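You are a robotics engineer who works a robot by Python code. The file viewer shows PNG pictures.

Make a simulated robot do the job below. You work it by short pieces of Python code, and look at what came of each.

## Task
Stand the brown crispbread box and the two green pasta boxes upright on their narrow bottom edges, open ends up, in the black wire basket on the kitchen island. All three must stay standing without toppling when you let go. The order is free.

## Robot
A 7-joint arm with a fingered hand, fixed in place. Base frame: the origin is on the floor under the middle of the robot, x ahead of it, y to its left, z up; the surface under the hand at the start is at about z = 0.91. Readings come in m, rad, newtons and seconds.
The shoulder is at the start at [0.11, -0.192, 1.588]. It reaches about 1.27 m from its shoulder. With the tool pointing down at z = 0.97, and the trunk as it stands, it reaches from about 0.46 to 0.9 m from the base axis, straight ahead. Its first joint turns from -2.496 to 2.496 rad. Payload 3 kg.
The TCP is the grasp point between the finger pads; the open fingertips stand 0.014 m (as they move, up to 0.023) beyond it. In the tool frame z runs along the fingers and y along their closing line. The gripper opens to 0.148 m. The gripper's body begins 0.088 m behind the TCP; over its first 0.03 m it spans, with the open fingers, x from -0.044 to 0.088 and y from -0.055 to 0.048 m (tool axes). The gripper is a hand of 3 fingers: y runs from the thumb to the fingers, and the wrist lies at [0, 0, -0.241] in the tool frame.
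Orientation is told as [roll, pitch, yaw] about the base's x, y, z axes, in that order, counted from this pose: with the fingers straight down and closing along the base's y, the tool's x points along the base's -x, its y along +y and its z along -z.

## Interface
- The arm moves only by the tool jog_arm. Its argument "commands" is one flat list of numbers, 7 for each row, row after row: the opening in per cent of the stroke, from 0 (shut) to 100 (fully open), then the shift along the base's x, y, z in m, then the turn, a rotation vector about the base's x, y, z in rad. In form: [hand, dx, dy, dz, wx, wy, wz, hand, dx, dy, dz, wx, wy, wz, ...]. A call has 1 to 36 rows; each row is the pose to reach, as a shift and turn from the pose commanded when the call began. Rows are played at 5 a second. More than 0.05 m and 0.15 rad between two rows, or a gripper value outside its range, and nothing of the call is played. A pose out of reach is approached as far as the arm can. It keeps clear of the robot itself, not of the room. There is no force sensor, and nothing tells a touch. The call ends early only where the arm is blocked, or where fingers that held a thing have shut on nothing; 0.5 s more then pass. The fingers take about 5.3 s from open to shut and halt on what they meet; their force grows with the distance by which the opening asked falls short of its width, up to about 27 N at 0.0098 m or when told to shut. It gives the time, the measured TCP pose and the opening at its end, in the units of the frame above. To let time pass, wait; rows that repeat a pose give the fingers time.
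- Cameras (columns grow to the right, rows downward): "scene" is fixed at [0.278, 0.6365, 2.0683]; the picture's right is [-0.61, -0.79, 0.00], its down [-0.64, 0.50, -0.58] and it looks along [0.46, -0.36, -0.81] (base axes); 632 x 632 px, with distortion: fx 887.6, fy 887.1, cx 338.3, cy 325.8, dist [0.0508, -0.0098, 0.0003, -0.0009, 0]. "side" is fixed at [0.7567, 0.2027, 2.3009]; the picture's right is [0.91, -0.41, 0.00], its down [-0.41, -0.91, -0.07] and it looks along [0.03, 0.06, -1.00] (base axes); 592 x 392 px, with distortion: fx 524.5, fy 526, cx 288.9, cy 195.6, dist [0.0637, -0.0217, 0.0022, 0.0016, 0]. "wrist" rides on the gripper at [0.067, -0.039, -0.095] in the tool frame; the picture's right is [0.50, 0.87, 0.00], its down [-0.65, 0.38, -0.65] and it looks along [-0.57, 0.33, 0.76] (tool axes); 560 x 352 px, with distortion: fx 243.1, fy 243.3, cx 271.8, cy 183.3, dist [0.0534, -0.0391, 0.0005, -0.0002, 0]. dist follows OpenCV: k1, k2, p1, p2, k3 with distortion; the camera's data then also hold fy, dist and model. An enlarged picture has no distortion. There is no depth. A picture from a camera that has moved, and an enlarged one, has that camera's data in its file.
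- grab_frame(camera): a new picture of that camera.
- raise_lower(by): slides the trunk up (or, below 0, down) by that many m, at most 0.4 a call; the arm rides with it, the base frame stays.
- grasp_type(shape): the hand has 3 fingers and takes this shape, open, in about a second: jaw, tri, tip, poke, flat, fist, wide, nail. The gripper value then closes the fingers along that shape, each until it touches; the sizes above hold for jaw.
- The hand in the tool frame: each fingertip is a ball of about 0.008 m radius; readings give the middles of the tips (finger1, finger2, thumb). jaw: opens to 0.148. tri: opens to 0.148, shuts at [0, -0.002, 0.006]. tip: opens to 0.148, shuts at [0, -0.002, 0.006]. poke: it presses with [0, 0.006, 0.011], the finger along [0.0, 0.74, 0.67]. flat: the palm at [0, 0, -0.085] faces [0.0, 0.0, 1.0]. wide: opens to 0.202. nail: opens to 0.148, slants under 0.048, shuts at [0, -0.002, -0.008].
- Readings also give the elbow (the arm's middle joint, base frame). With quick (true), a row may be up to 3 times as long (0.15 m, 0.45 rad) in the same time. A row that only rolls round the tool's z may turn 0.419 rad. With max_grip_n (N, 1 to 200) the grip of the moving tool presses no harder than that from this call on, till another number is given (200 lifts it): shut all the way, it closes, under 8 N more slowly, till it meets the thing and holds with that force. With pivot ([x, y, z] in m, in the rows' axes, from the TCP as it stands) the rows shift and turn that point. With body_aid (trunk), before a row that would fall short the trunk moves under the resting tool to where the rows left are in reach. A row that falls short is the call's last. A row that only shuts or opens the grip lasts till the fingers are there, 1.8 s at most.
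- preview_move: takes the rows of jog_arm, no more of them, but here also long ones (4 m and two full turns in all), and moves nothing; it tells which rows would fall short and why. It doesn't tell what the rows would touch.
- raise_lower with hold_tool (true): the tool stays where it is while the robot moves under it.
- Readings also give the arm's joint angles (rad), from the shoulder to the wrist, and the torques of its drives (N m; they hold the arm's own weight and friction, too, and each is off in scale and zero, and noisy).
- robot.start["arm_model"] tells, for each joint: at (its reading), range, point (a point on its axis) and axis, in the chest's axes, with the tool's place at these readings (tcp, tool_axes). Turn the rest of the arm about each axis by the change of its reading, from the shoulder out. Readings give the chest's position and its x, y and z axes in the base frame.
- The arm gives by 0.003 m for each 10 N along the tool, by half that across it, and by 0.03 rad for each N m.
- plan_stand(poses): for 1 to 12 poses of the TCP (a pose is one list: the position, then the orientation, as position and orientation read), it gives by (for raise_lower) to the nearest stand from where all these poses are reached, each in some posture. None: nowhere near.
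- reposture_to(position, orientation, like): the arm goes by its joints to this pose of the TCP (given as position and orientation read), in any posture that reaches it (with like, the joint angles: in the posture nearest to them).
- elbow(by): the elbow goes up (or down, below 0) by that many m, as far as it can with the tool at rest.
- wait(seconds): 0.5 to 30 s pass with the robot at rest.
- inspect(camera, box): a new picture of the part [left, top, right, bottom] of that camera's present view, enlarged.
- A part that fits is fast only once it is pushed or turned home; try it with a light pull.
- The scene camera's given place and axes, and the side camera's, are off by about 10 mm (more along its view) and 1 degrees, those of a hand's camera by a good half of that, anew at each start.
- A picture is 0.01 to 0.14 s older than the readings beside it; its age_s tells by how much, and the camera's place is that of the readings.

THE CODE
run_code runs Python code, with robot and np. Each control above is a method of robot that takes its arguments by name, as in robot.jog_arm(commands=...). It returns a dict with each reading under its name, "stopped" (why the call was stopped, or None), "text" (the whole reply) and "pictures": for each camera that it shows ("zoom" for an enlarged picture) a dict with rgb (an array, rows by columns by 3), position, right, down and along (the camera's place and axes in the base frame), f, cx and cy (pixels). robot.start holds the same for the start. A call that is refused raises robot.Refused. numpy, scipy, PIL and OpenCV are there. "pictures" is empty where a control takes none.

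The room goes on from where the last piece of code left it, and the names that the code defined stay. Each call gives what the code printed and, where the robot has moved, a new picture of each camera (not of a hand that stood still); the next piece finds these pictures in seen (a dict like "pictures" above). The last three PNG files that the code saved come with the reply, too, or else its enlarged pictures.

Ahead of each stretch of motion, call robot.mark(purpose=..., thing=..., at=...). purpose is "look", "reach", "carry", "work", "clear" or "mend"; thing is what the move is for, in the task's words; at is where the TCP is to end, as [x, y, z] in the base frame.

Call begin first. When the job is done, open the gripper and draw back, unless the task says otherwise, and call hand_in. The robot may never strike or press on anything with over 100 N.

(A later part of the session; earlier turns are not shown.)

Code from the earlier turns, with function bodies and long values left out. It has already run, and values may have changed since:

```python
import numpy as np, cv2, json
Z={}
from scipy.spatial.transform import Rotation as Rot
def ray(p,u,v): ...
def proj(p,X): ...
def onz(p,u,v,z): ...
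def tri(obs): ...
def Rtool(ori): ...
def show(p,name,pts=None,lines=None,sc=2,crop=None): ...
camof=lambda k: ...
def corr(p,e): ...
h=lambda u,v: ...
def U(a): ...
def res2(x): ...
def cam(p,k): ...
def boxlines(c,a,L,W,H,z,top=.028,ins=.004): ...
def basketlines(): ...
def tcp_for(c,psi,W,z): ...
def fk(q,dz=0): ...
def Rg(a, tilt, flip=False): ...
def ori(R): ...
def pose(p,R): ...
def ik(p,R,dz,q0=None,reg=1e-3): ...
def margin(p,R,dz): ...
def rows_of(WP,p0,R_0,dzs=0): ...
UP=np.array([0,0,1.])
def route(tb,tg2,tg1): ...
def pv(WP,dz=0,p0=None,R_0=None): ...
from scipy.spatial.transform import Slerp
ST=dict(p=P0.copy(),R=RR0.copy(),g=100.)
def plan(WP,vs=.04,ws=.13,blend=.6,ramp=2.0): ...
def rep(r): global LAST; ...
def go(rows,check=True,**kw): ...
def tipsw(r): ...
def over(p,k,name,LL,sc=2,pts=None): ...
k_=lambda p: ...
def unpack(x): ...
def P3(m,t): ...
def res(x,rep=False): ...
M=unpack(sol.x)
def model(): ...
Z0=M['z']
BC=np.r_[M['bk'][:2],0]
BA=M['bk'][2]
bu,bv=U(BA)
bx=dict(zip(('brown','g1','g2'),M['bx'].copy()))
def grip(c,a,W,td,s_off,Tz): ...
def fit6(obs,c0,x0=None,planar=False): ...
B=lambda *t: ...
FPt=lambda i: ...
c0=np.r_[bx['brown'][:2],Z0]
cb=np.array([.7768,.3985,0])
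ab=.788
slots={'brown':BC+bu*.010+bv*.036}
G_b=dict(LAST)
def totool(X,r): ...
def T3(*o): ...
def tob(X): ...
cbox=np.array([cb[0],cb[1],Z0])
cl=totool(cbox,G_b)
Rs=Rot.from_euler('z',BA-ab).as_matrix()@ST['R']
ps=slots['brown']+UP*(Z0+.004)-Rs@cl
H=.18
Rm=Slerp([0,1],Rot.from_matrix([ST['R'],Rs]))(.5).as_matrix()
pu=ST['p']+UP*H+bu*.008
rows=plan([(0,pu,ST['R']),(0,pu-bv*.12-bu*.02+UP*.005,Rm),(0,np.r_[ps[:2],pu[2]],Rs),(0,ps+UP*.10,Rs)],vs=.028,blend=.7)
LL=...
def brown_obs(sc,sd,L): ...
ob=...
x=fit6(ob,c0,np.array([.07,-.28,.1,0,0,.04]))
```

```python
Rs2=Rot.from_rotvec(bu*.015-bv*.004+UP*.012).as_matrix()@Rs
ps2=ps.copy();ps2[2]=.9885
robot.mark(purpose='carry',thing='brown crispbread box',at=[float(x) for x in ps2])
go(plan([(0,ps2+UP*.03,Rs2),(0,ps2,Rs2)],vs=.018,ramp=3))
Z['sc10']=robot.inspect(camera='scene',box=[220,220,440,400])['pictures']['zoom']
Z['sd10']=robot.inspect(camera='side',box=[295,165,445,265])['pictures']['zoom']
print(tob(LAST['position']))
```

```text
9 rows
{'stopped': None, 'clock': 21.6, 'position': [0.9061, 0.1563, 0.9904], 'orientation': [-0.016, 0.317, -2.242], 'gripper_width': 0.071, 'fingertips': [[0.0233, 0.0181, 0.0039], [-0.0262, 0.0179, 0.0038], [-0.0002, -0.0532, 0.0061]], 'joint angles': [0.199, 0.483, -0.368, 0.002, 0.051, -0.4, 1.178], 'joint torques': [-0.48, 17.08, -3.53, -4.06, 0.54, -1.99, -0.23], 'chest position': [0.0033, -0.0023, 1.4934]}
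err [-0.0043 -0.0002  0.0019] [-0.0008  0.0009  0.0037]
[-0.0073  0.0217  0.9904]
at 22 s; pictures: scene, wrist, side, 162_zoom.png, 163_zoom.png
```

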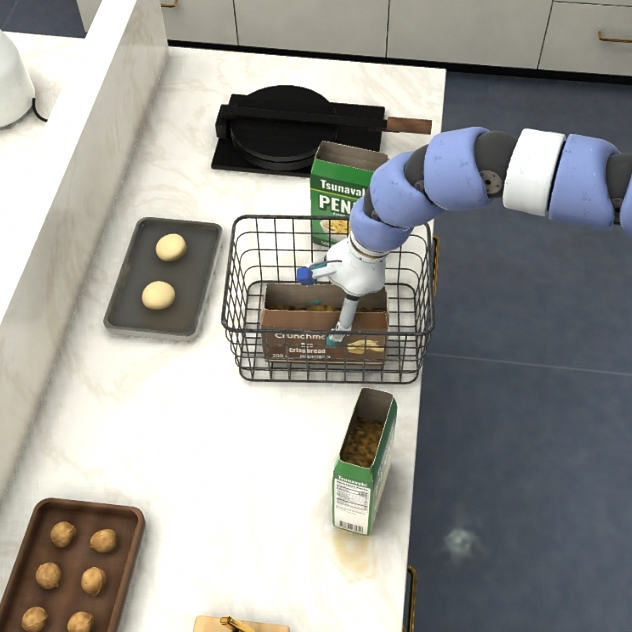

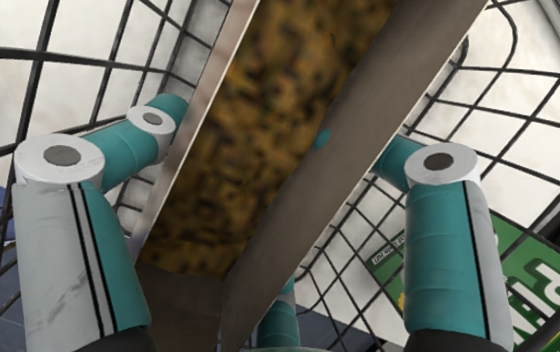

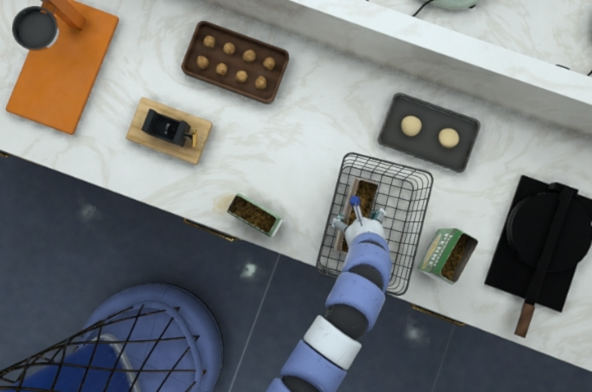

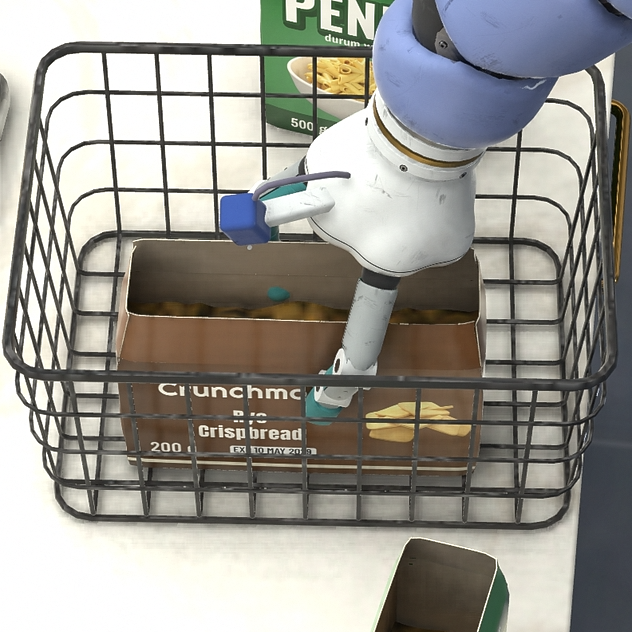

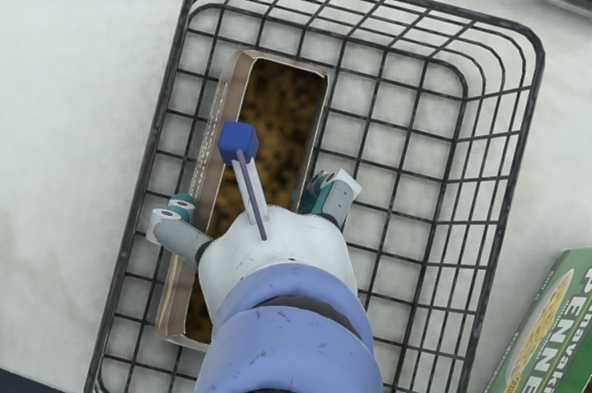

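```python
slots['g2']=BC+bu*.0655-bv*.035;slots['g1']=BC-bu*.0645-bv*.035
def grip(c,a,yoff,td,s_off,Tz):
    R=Rg(a,np.radians(td),True)
    T=np.array([c[0],c[1],Tz])+U(a)[0]*s_off
    return T+R[:,1]*yoff-R[:,2]*.005,R
for td in(28,31,34,37):
    p,R=grip(bx['g2'],.631,.0135,td,-.004,1.050);p2,R2=grip(slots['g2'],BA,.0135,td,-.004,1.055)
    o=[]
    for m in(0,.01,.02):
        d=np.array([.95,.3,0])*m
        t=pv([(70,ST['p']+UP*.12,ST['R']),(70,p+UP*.1,R),(70,p+d,R),(70,p+d+UP*.175,R),(70,p2+d+UP*.17,R2),(70,p2+d,R2)],0,ST['p'],ST['R'])
        o.append('ok' if t.startswith('every') else t[18:30])
    print(td,o)
```

```text
28 ['row 3 (row 3', 'row 3, 4, 5,', 'row 3, 4, 5,']
31 ['ok', 'row 3 (row 3', 'row 3, 4, 6 ']
34 ['ok', 'ok', 'row 3 (row 3']
37 ['ok', 'ok', 'ok']
at 22 s; pictures: scene, wrist, side
```

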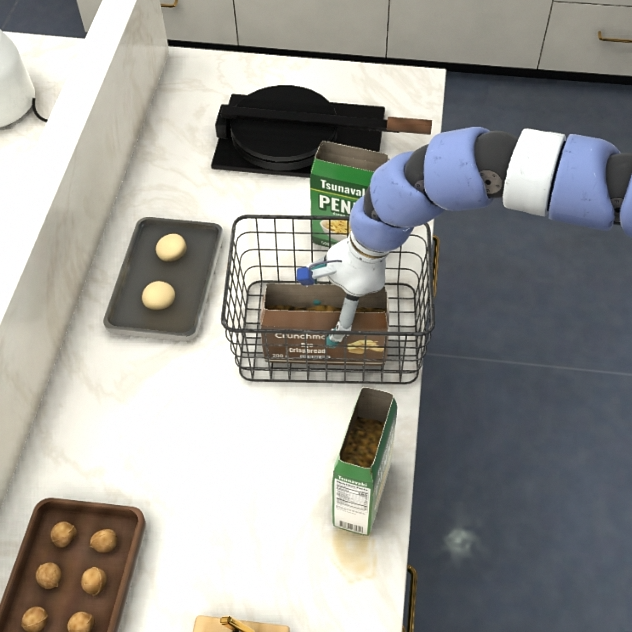

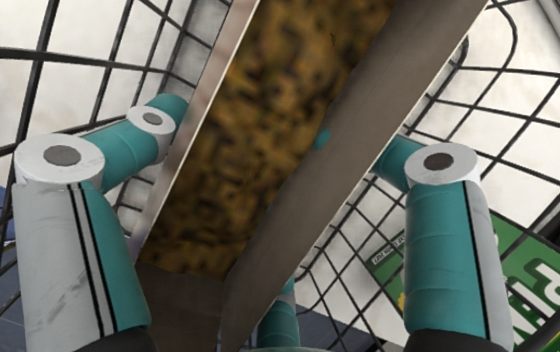

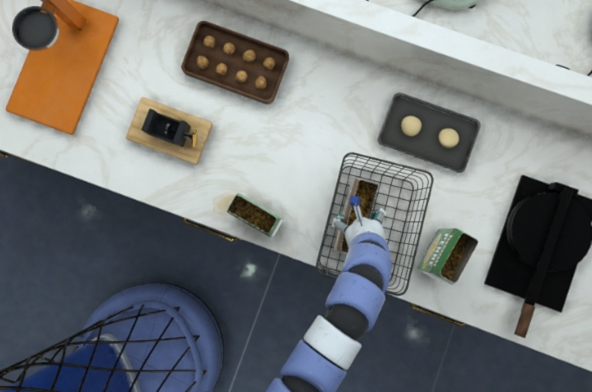

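```python
pg,Rgr=grip(bx['g2'],.631,.0135,35,-.004,1.047)
pre=pg+UP*.105-U(.631)[0]*.015
up1=ST['p']+UP*.11-bv*.001
robot.mark(purpose='clear',thing='brown crispbread box',at=[float(x) for x in up1])
r0=[(66,ST['p'].copy(),ST['R'])];ST['g']=66
go(r0+plan([(66,up1,ST['R'])],vs=.022,ramp=2))
robot.mark(purpose='reach',thing='green pasta box',at=[float(x) for x in pg])
Rm=Slerp([0,1],Rot.from_matrix([ST['R'],Rgr]))(.4).as_matrix()
mid=ST['p']*.75+pre*.25;mid[2]=1.165
mid2=ST['p']*.2+pre*.8;mid2[2]=1.175
go(plan([(74,mid,Rm),(80,mid2,Rgr),(80,pre,Rgr)],vs=.028,ws=.07))
Z['wrist7']=robot.grab_frame(camera='wrist')['pictures']['wrist']
Z['sc11']=robot.inspect(camera='scene',box=[220,220,440,400])['pictures']['zoom']
Z['sd11']=robot.inspect(camera='side',box=[295,165,445,265])['pictures']['zoom']
over(Z['wrist7'],'wrist','a.png',LL,pts=tipsw(LAST));show(Z['sc11'],'b.png');show(Z['sd11'],'c.png')
```

```text
9 rows
{'stopped': None, 'clock': 24.7, 'position': [0.9096, 0.1563, 1.1], 'orientation': [-0.016, 0.317, -2.242], 'gripper_width': 0.0983, 'fingertips': [[0.0502, 0.0282, 0.0059], [-0.048, 0.0278, 0.0061], [0.0004, -0.0569, 0.0059]], 'joint angles': [0.279, 0.511, -0.424, 0.04, 0.089, -0.471, 1.232], 'joint torques': [-1.18, 23.69, -3.06, 4.69, 0.73, 0.28, -0.21], 'chest position': [0.0038, -0.0007, 1.4981]}
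err [-0.0015  0.0004  0.0015] [-0.0008  0.0009  0.0037]
12 rows
{'stopped': None, 'clock': 27.5, 'position': [1.0476, -0.0203, 1.1582], 'orientation': [-0.004, 0.608, -2.514], 'gripper_width': 0.117, 'fingertips': [[0.0578, 0.0333, 0.0059], [-0.0576, 0.0331, 0.0064], [0.0006, -0.067, 0.0067]], 'joint angles': [0.419, 0.485, -0.344, 0.084, 0.154, -0.415, 1.178], 'joint torques': [-0.23, 27.2, -3.06, 4.39, 0.77, 0.52, -0.2], 'chest position': [0.0036, -0.002, 1.4993]}
err [-0.0025 -0.0007  0.0021] [ 0.001   0.0042 -0.0011]
at 28 s; pictures: scene, wrist, side, a.png, b.png, c.png
```

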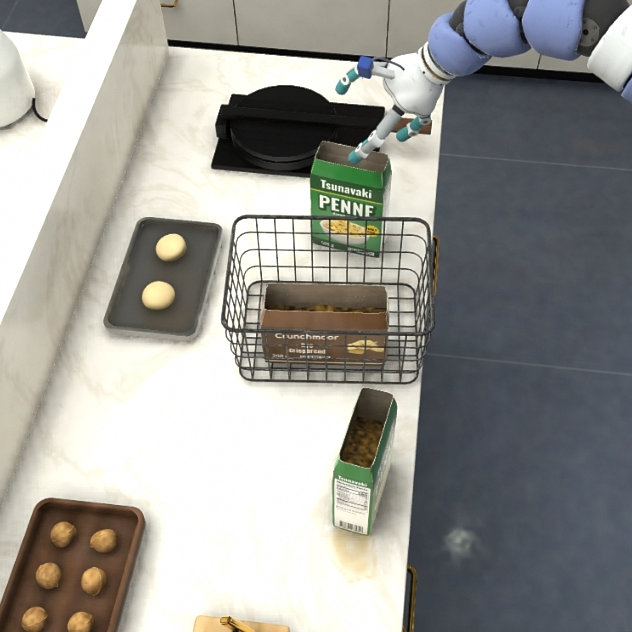

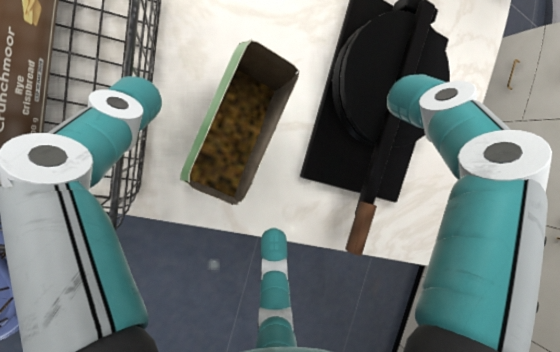

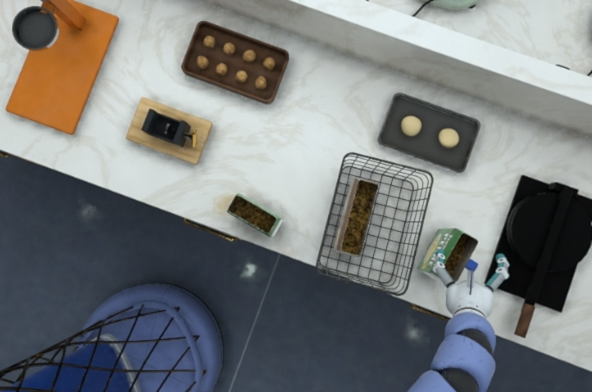

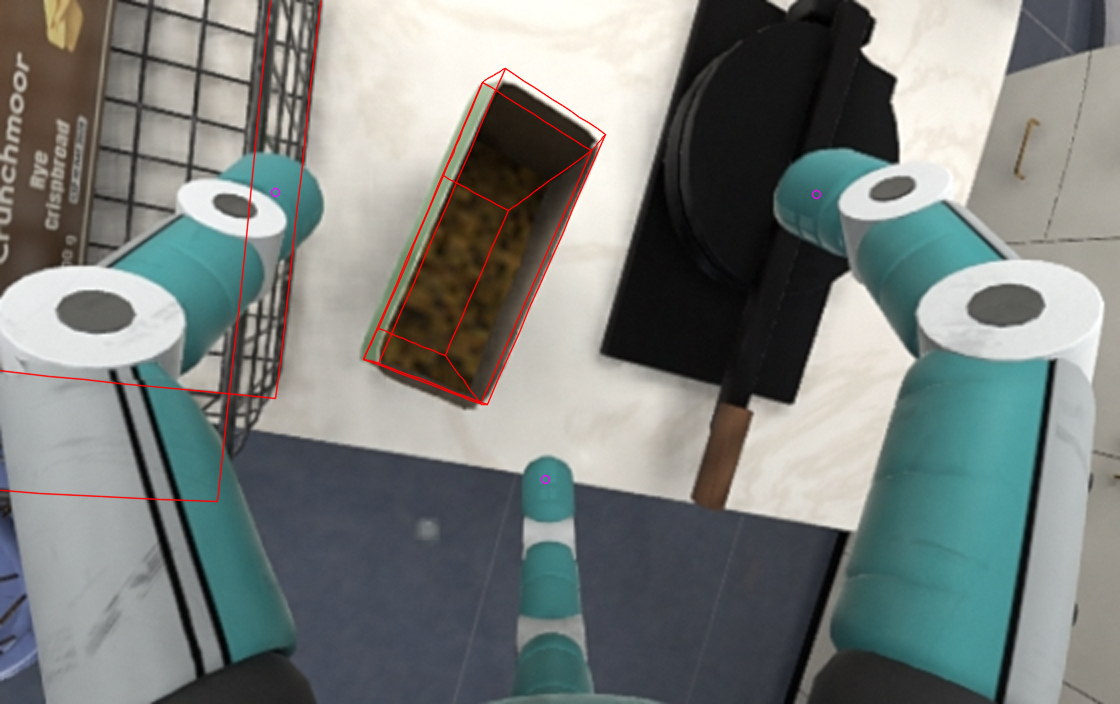

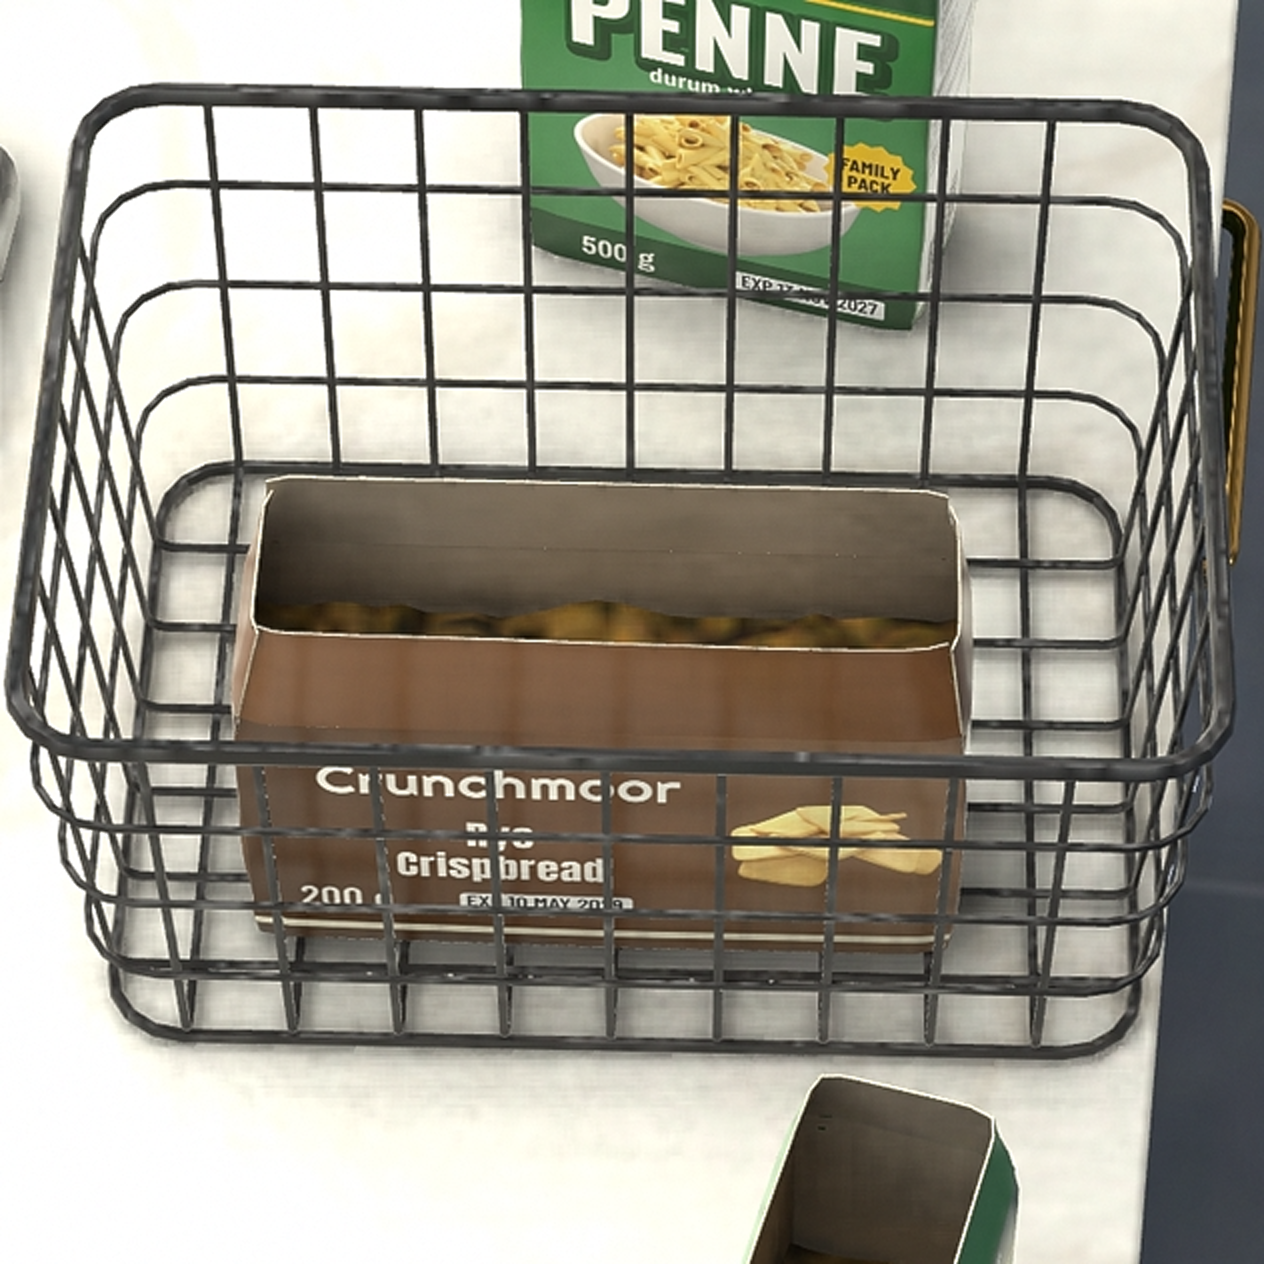

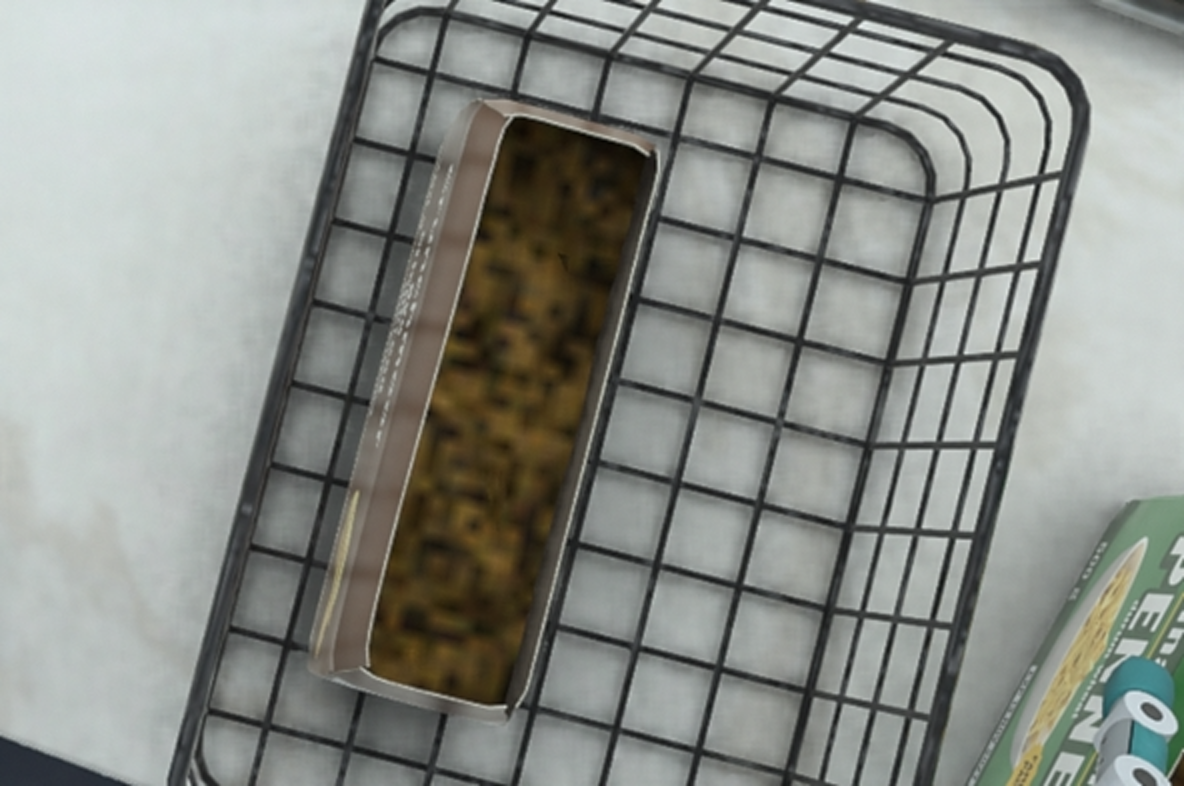

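```python
for a,b in [((256,625),(511,117)),((954,642),(366,667)),((950,494),(508,709)),((270,487),(654,153))]:
    print(tob(T3(('sc11',h(*a)),('sd11',h(*b)))))
robot.mark(purpose='reach',thing='green pasta box',at=[float(x) for x in pg])
go(plan([(80,pg+UP*.05-U(.631)[0]*.004,Rgr),(72,pg,Rgr)],vs=.016,ramp=2))
Z['wrist8']=robot.grab_frame(camera='wrist')['pictures']['wrist']
Z['sc12']=robot.inspect(camera='scene',box=[280,100,440,260])['pictures']['zoom']
over(Z['wrist8'],'wrist','a.png',LL,pts=tipsw(LAST));over(Z['sc12'],'scene','b.png',LL,pts=tipsw(LAST))
```

```text
[0.9405 0.2546 1.0413] [0.0001, 0.0001]
[0.0907 0.057  1.0413]
   [0.8304 0.122  1.0418] [0.0004, 0.0004]
[-0.0816  0.0588  1.0418]
   [0.8642 0.0941 1.0452] [0.0006, 0.0006]
[-0.082   0.015   1.0452]
   [0.975  0.2265 1.0401] [0.0002, 0.0002]
[0.0907 0.0124 1.0401]
9 rows
{'stopped': None, 'clock': 29.9, 'position': [1.059, -0.011, 1.0524], 'orientation': [0.0, 0.612, -2.51], 'gripper_width': 0.1055, 'fingertips': [[0.0532, 0.0298, 0.0057], [-0.0525, 0.0301, 0.0069], [-0.0002, -0.0609, 0.0067]], 'joint angles': [0.246, 0.48, -0.229, 0.019, 0.227, -0.326, 1.058], 'joint torques': [-1.3, 29.68, -2.8, 5.37, 0.84, 0.39, -0.18], 'chest position': [0.0036, -0.0019, 1.4993]}
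err [-0.0032 -0.0002  0.0013] [ 0.0007 -0.0009  0.0006]
at 30 s; pictures: scene, wrist, side, a.png, b.png
```

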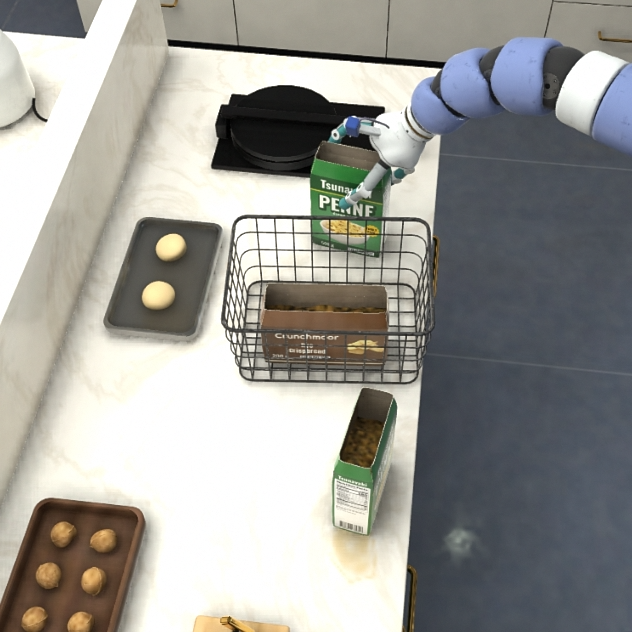

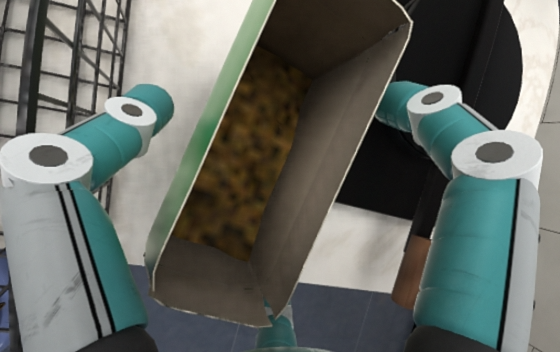

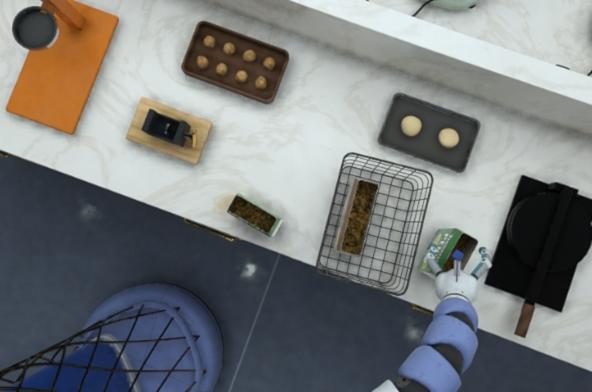

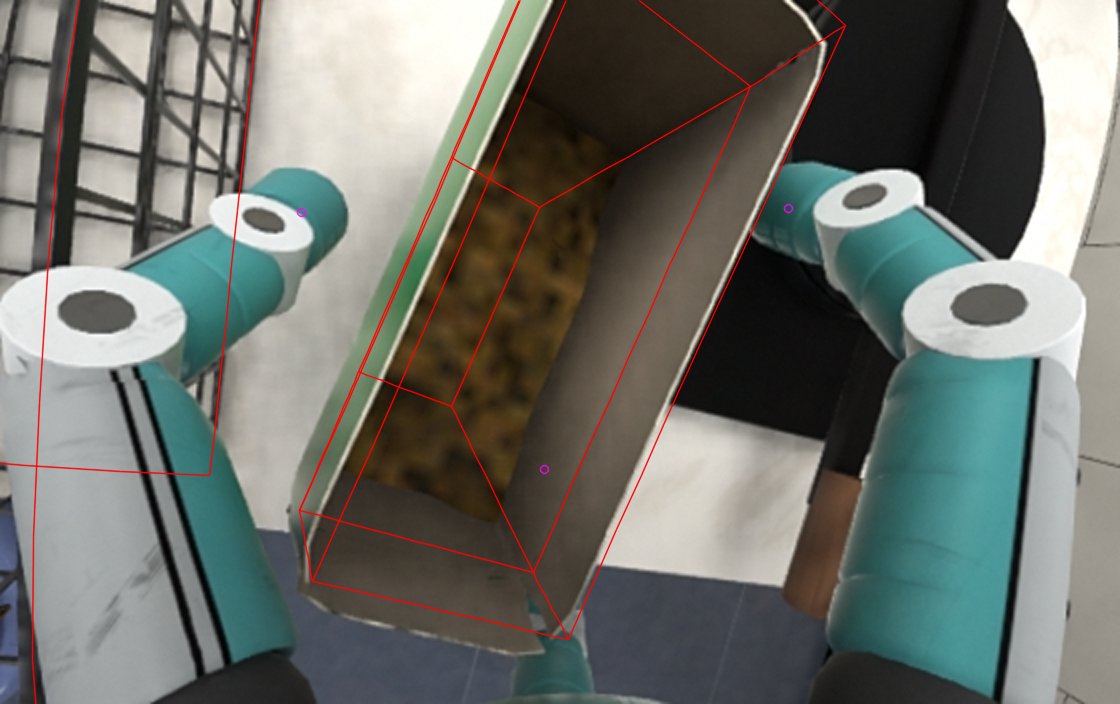

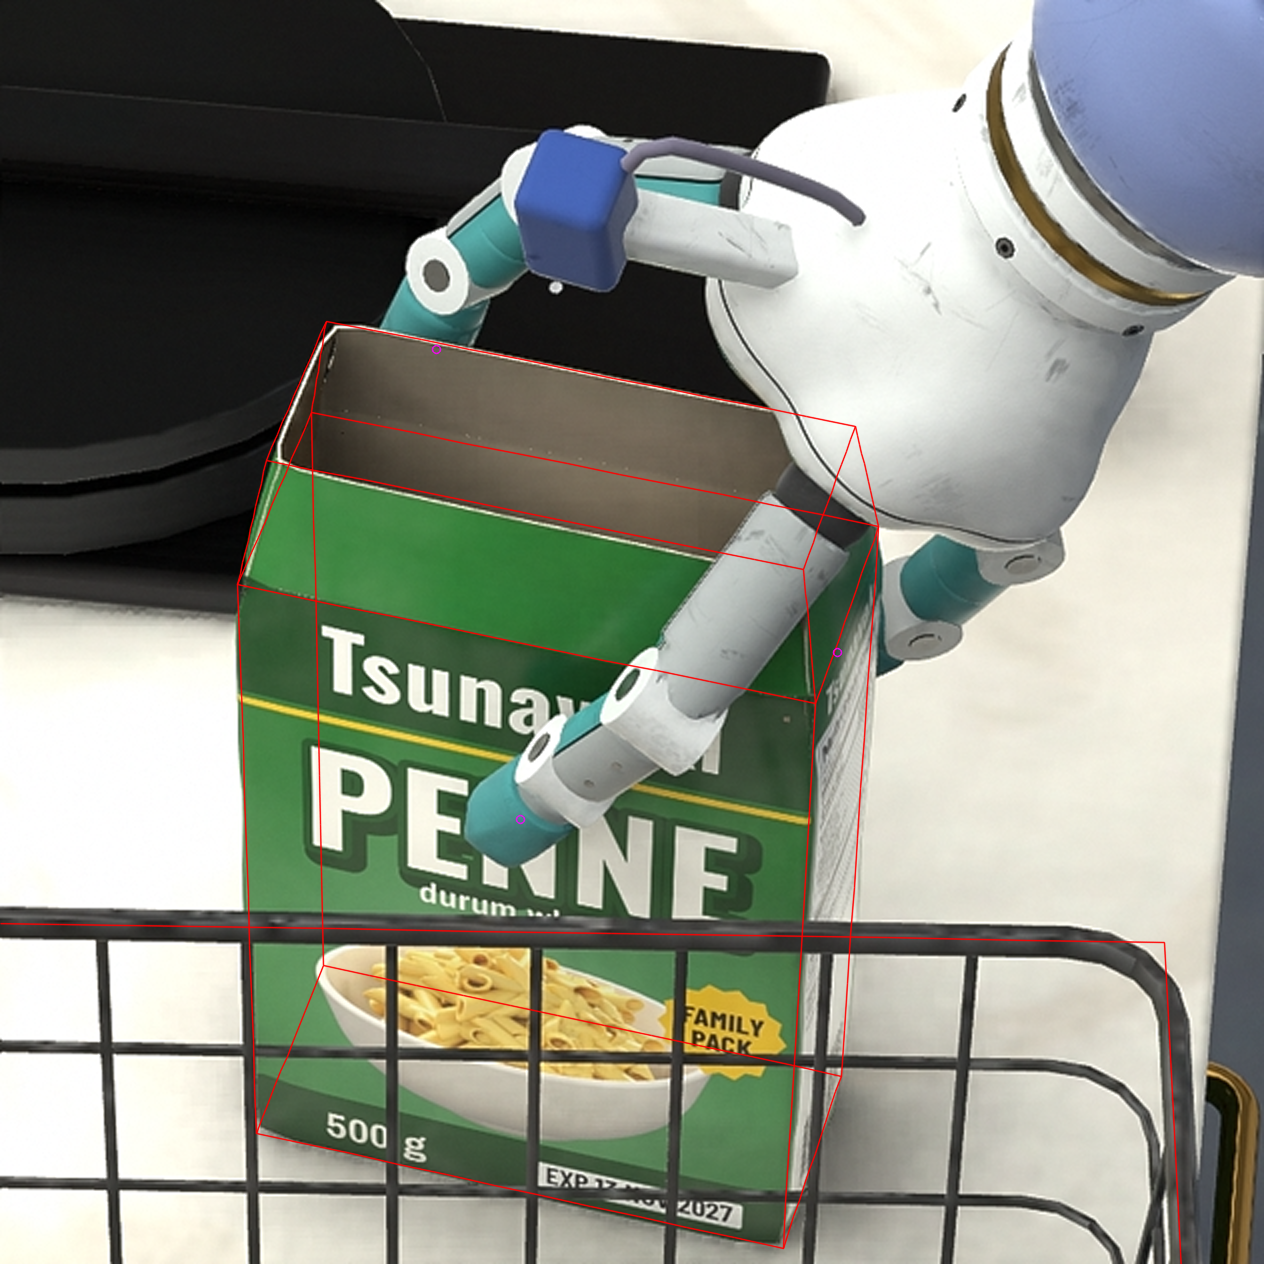

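```python
go([(0,ST['p'],ST['R'])],check=False,max_grip_n=20)
G_2=dict(LAST)
Z['wrist9']=robot.grab_frame(camera='wrist')['pictures']['wrist']
Z['sc13']=robot.inspect(camera='scene',box=[280,100,440,260])['pictures']['zoom']
over(Z['wrist9'],'wrist','a.png',LL,pts=tipsw(LAST));over(Z['sc13'],'scene','b.png',LL,pts=tipsw(LAST))
print(tipsw(LAST))
```

```text
1 rows
{'stopped': None, 'clock': 33.6, 'position': [1.0594, -0.0108, 1.0524], 'orientation': [0.0, 0.612, -2.51], 'gripper_width': 0.0604, 'fingertips': [[0.0084, 0.0157, 0.0027], [-0.0146, 0.0147, 0.0013], [-0.0005, -0.0503, 0.0062]], 'joint angles': [0.241, 0.48, -0.225, 0.019, 0.229, -0.326, 1.054], 'joint torques': [-1.13, 27.22, -4.45, 3.24, 0.93, -0.74, -0.1], 'chest position': [0.0039, -0.0019, 1.4993]}
err [-0.0028 -0.      0.0013] [ 0.0007 -0.0009  0.0006]
[[ 1.0755 -0.0185  1.055 ]
 [ 1.059  -0.0293  1.0429]
 [ 1.0322  0.0317  1.047 ]]
at 34 s; pictures: scene, wrist, side, a.png, b.png
```

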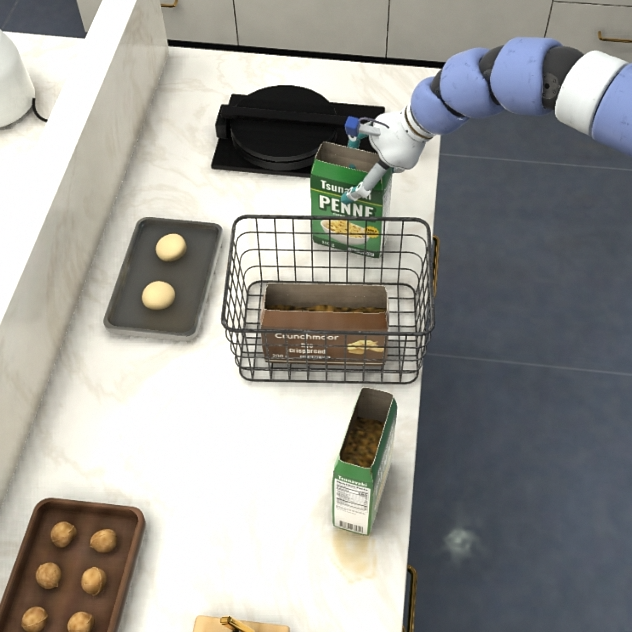

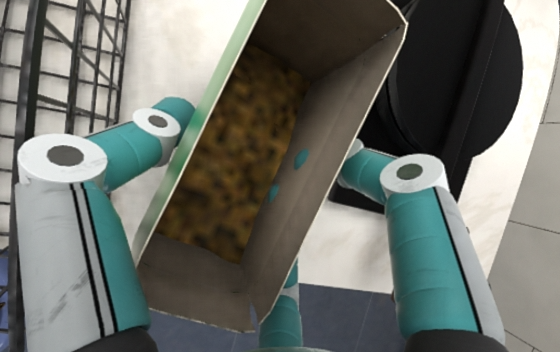

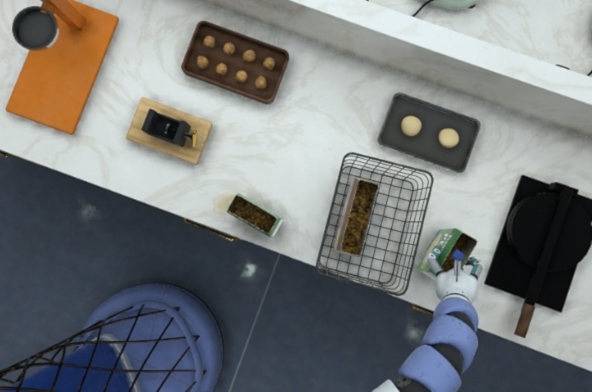

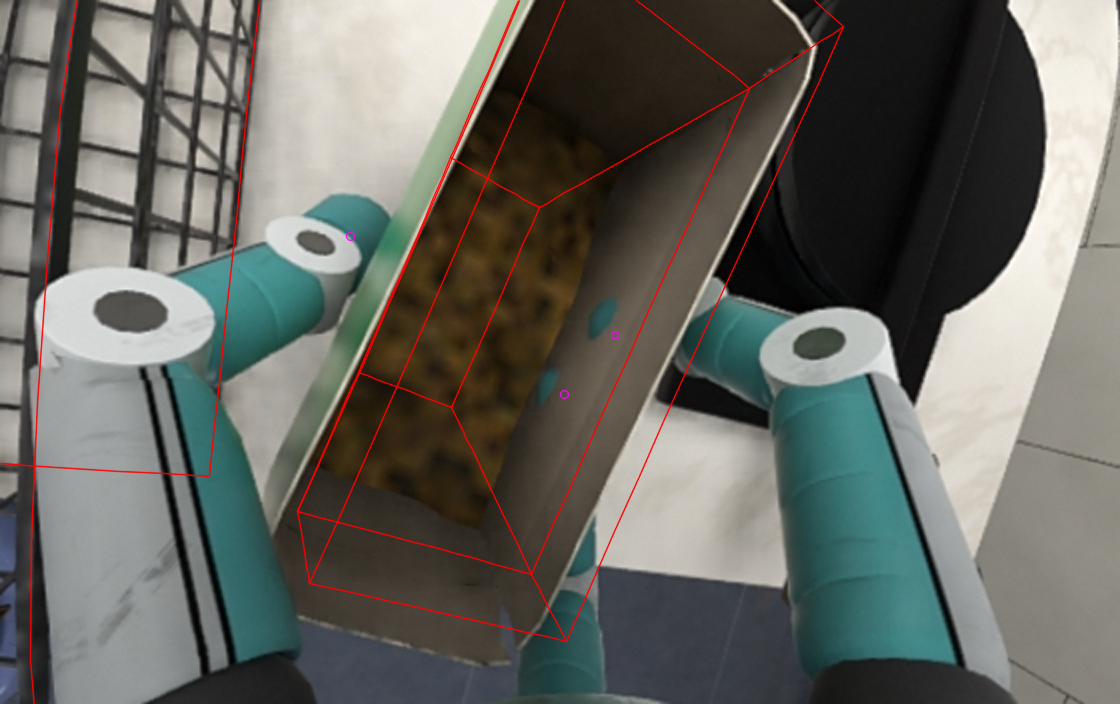

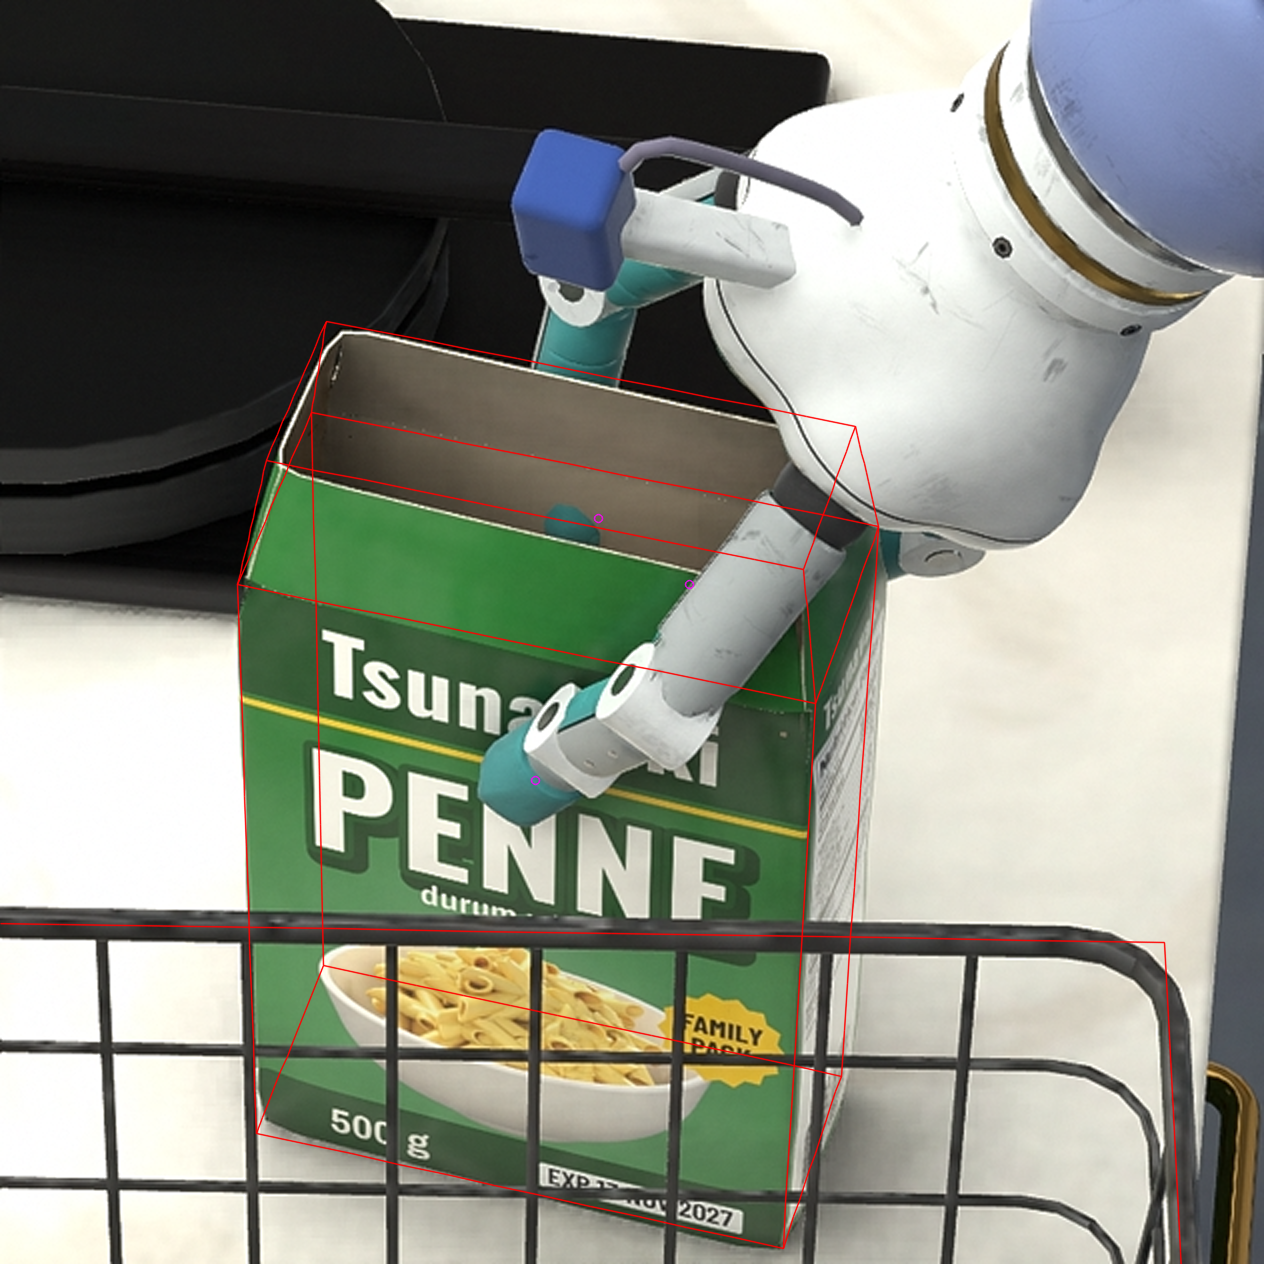

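```python
cl2=totool(np.r_[bx['g2'][:2],Z0],G_2);print(cl2);cl2[1]=-.0178
Rs=Rot.from_euler('z',BA-.631).as_matrix()@ST['R']
slots['g2']=BC+bu*.065-bv*.036
ps=slots['g2']+UP*(Z0+.005)-Rs@cl2;print(ps,tob(ps))
pick=ST['p'].copy()
robot.mark(purpose='carry',thing='green pasta box',at=[float(x) for x in ps])
go(plan([(0,pick+UP*.05,ST['R'])],vs=.02))
```

```text
[-0.0762 -0.0118  0.1246]
[1.0046 0.1579 1.0574] [ 0.056  -0.0538  1.0574]
5 rows
{'stopped': None, 'clock': 35.1, 'position': [1.0605, -0.0118, 1.1021], 'orientation': [0.003, 0.609, -2.507], 'gripper_width': 0.06, 'fingertips': [[0.0077, 0.0141, 0.0017], [-0.0135, 0.0137, 0.0009], [0.0002, -0.0512, 0.0055]], 'joint angles': [0.328, 0.497, -0.286, 0.028, 0.206, -0.353, 1.121], 'joint torques': [-0.82, 42.84, -3.19, 17.02, 1.17, 4.58, -0.15], 'chest position': [0.0041, -0.0022, 1.4974]}
err [-0.0017 -0.001   0.001 ] [-0.0031  0.      0.0019]
at 35 s; pictures: scene, wrist, side
```

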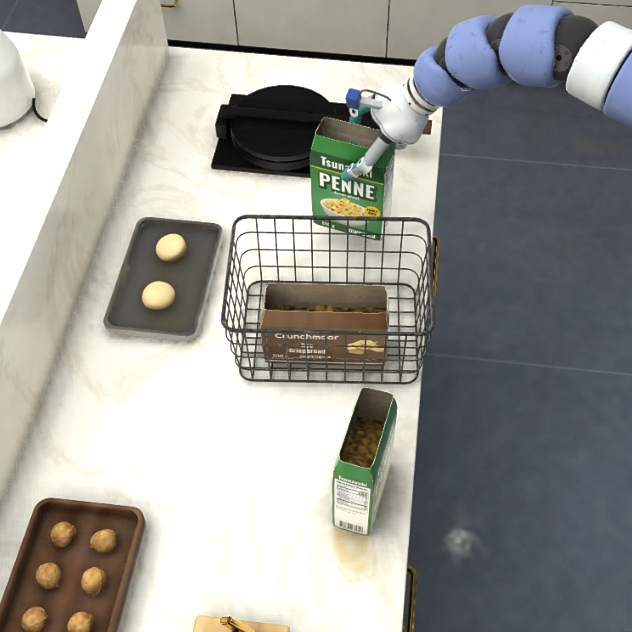

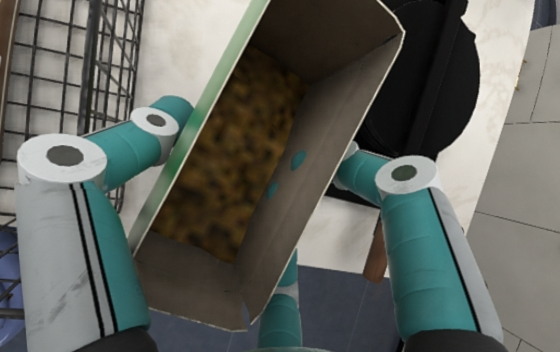

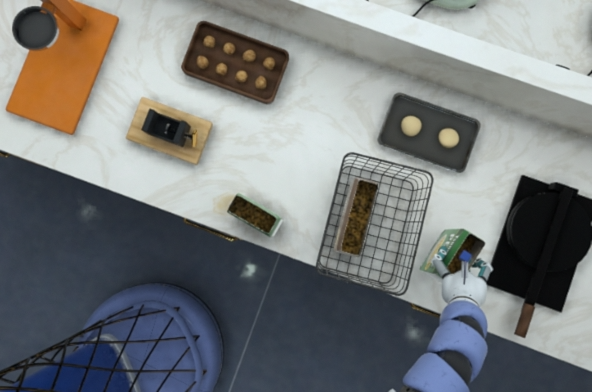

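```python
Z['wrist10']=seen['wrist']
Z['sc14']=robot.inspect(camera='scene',box=[280,90,440,250])['pictures']['zoom']
Z['sd14']=robot.inspect(camera='side',box=[400,215,510,288])['pictures']['zoom']
show(Z['wrist10'],'a.png');show(Z['sc14'],'b.png');show(Z['sd14'],'c.png')
```

```text
at 35 s; pictures: a.png, b.png, c.png
```

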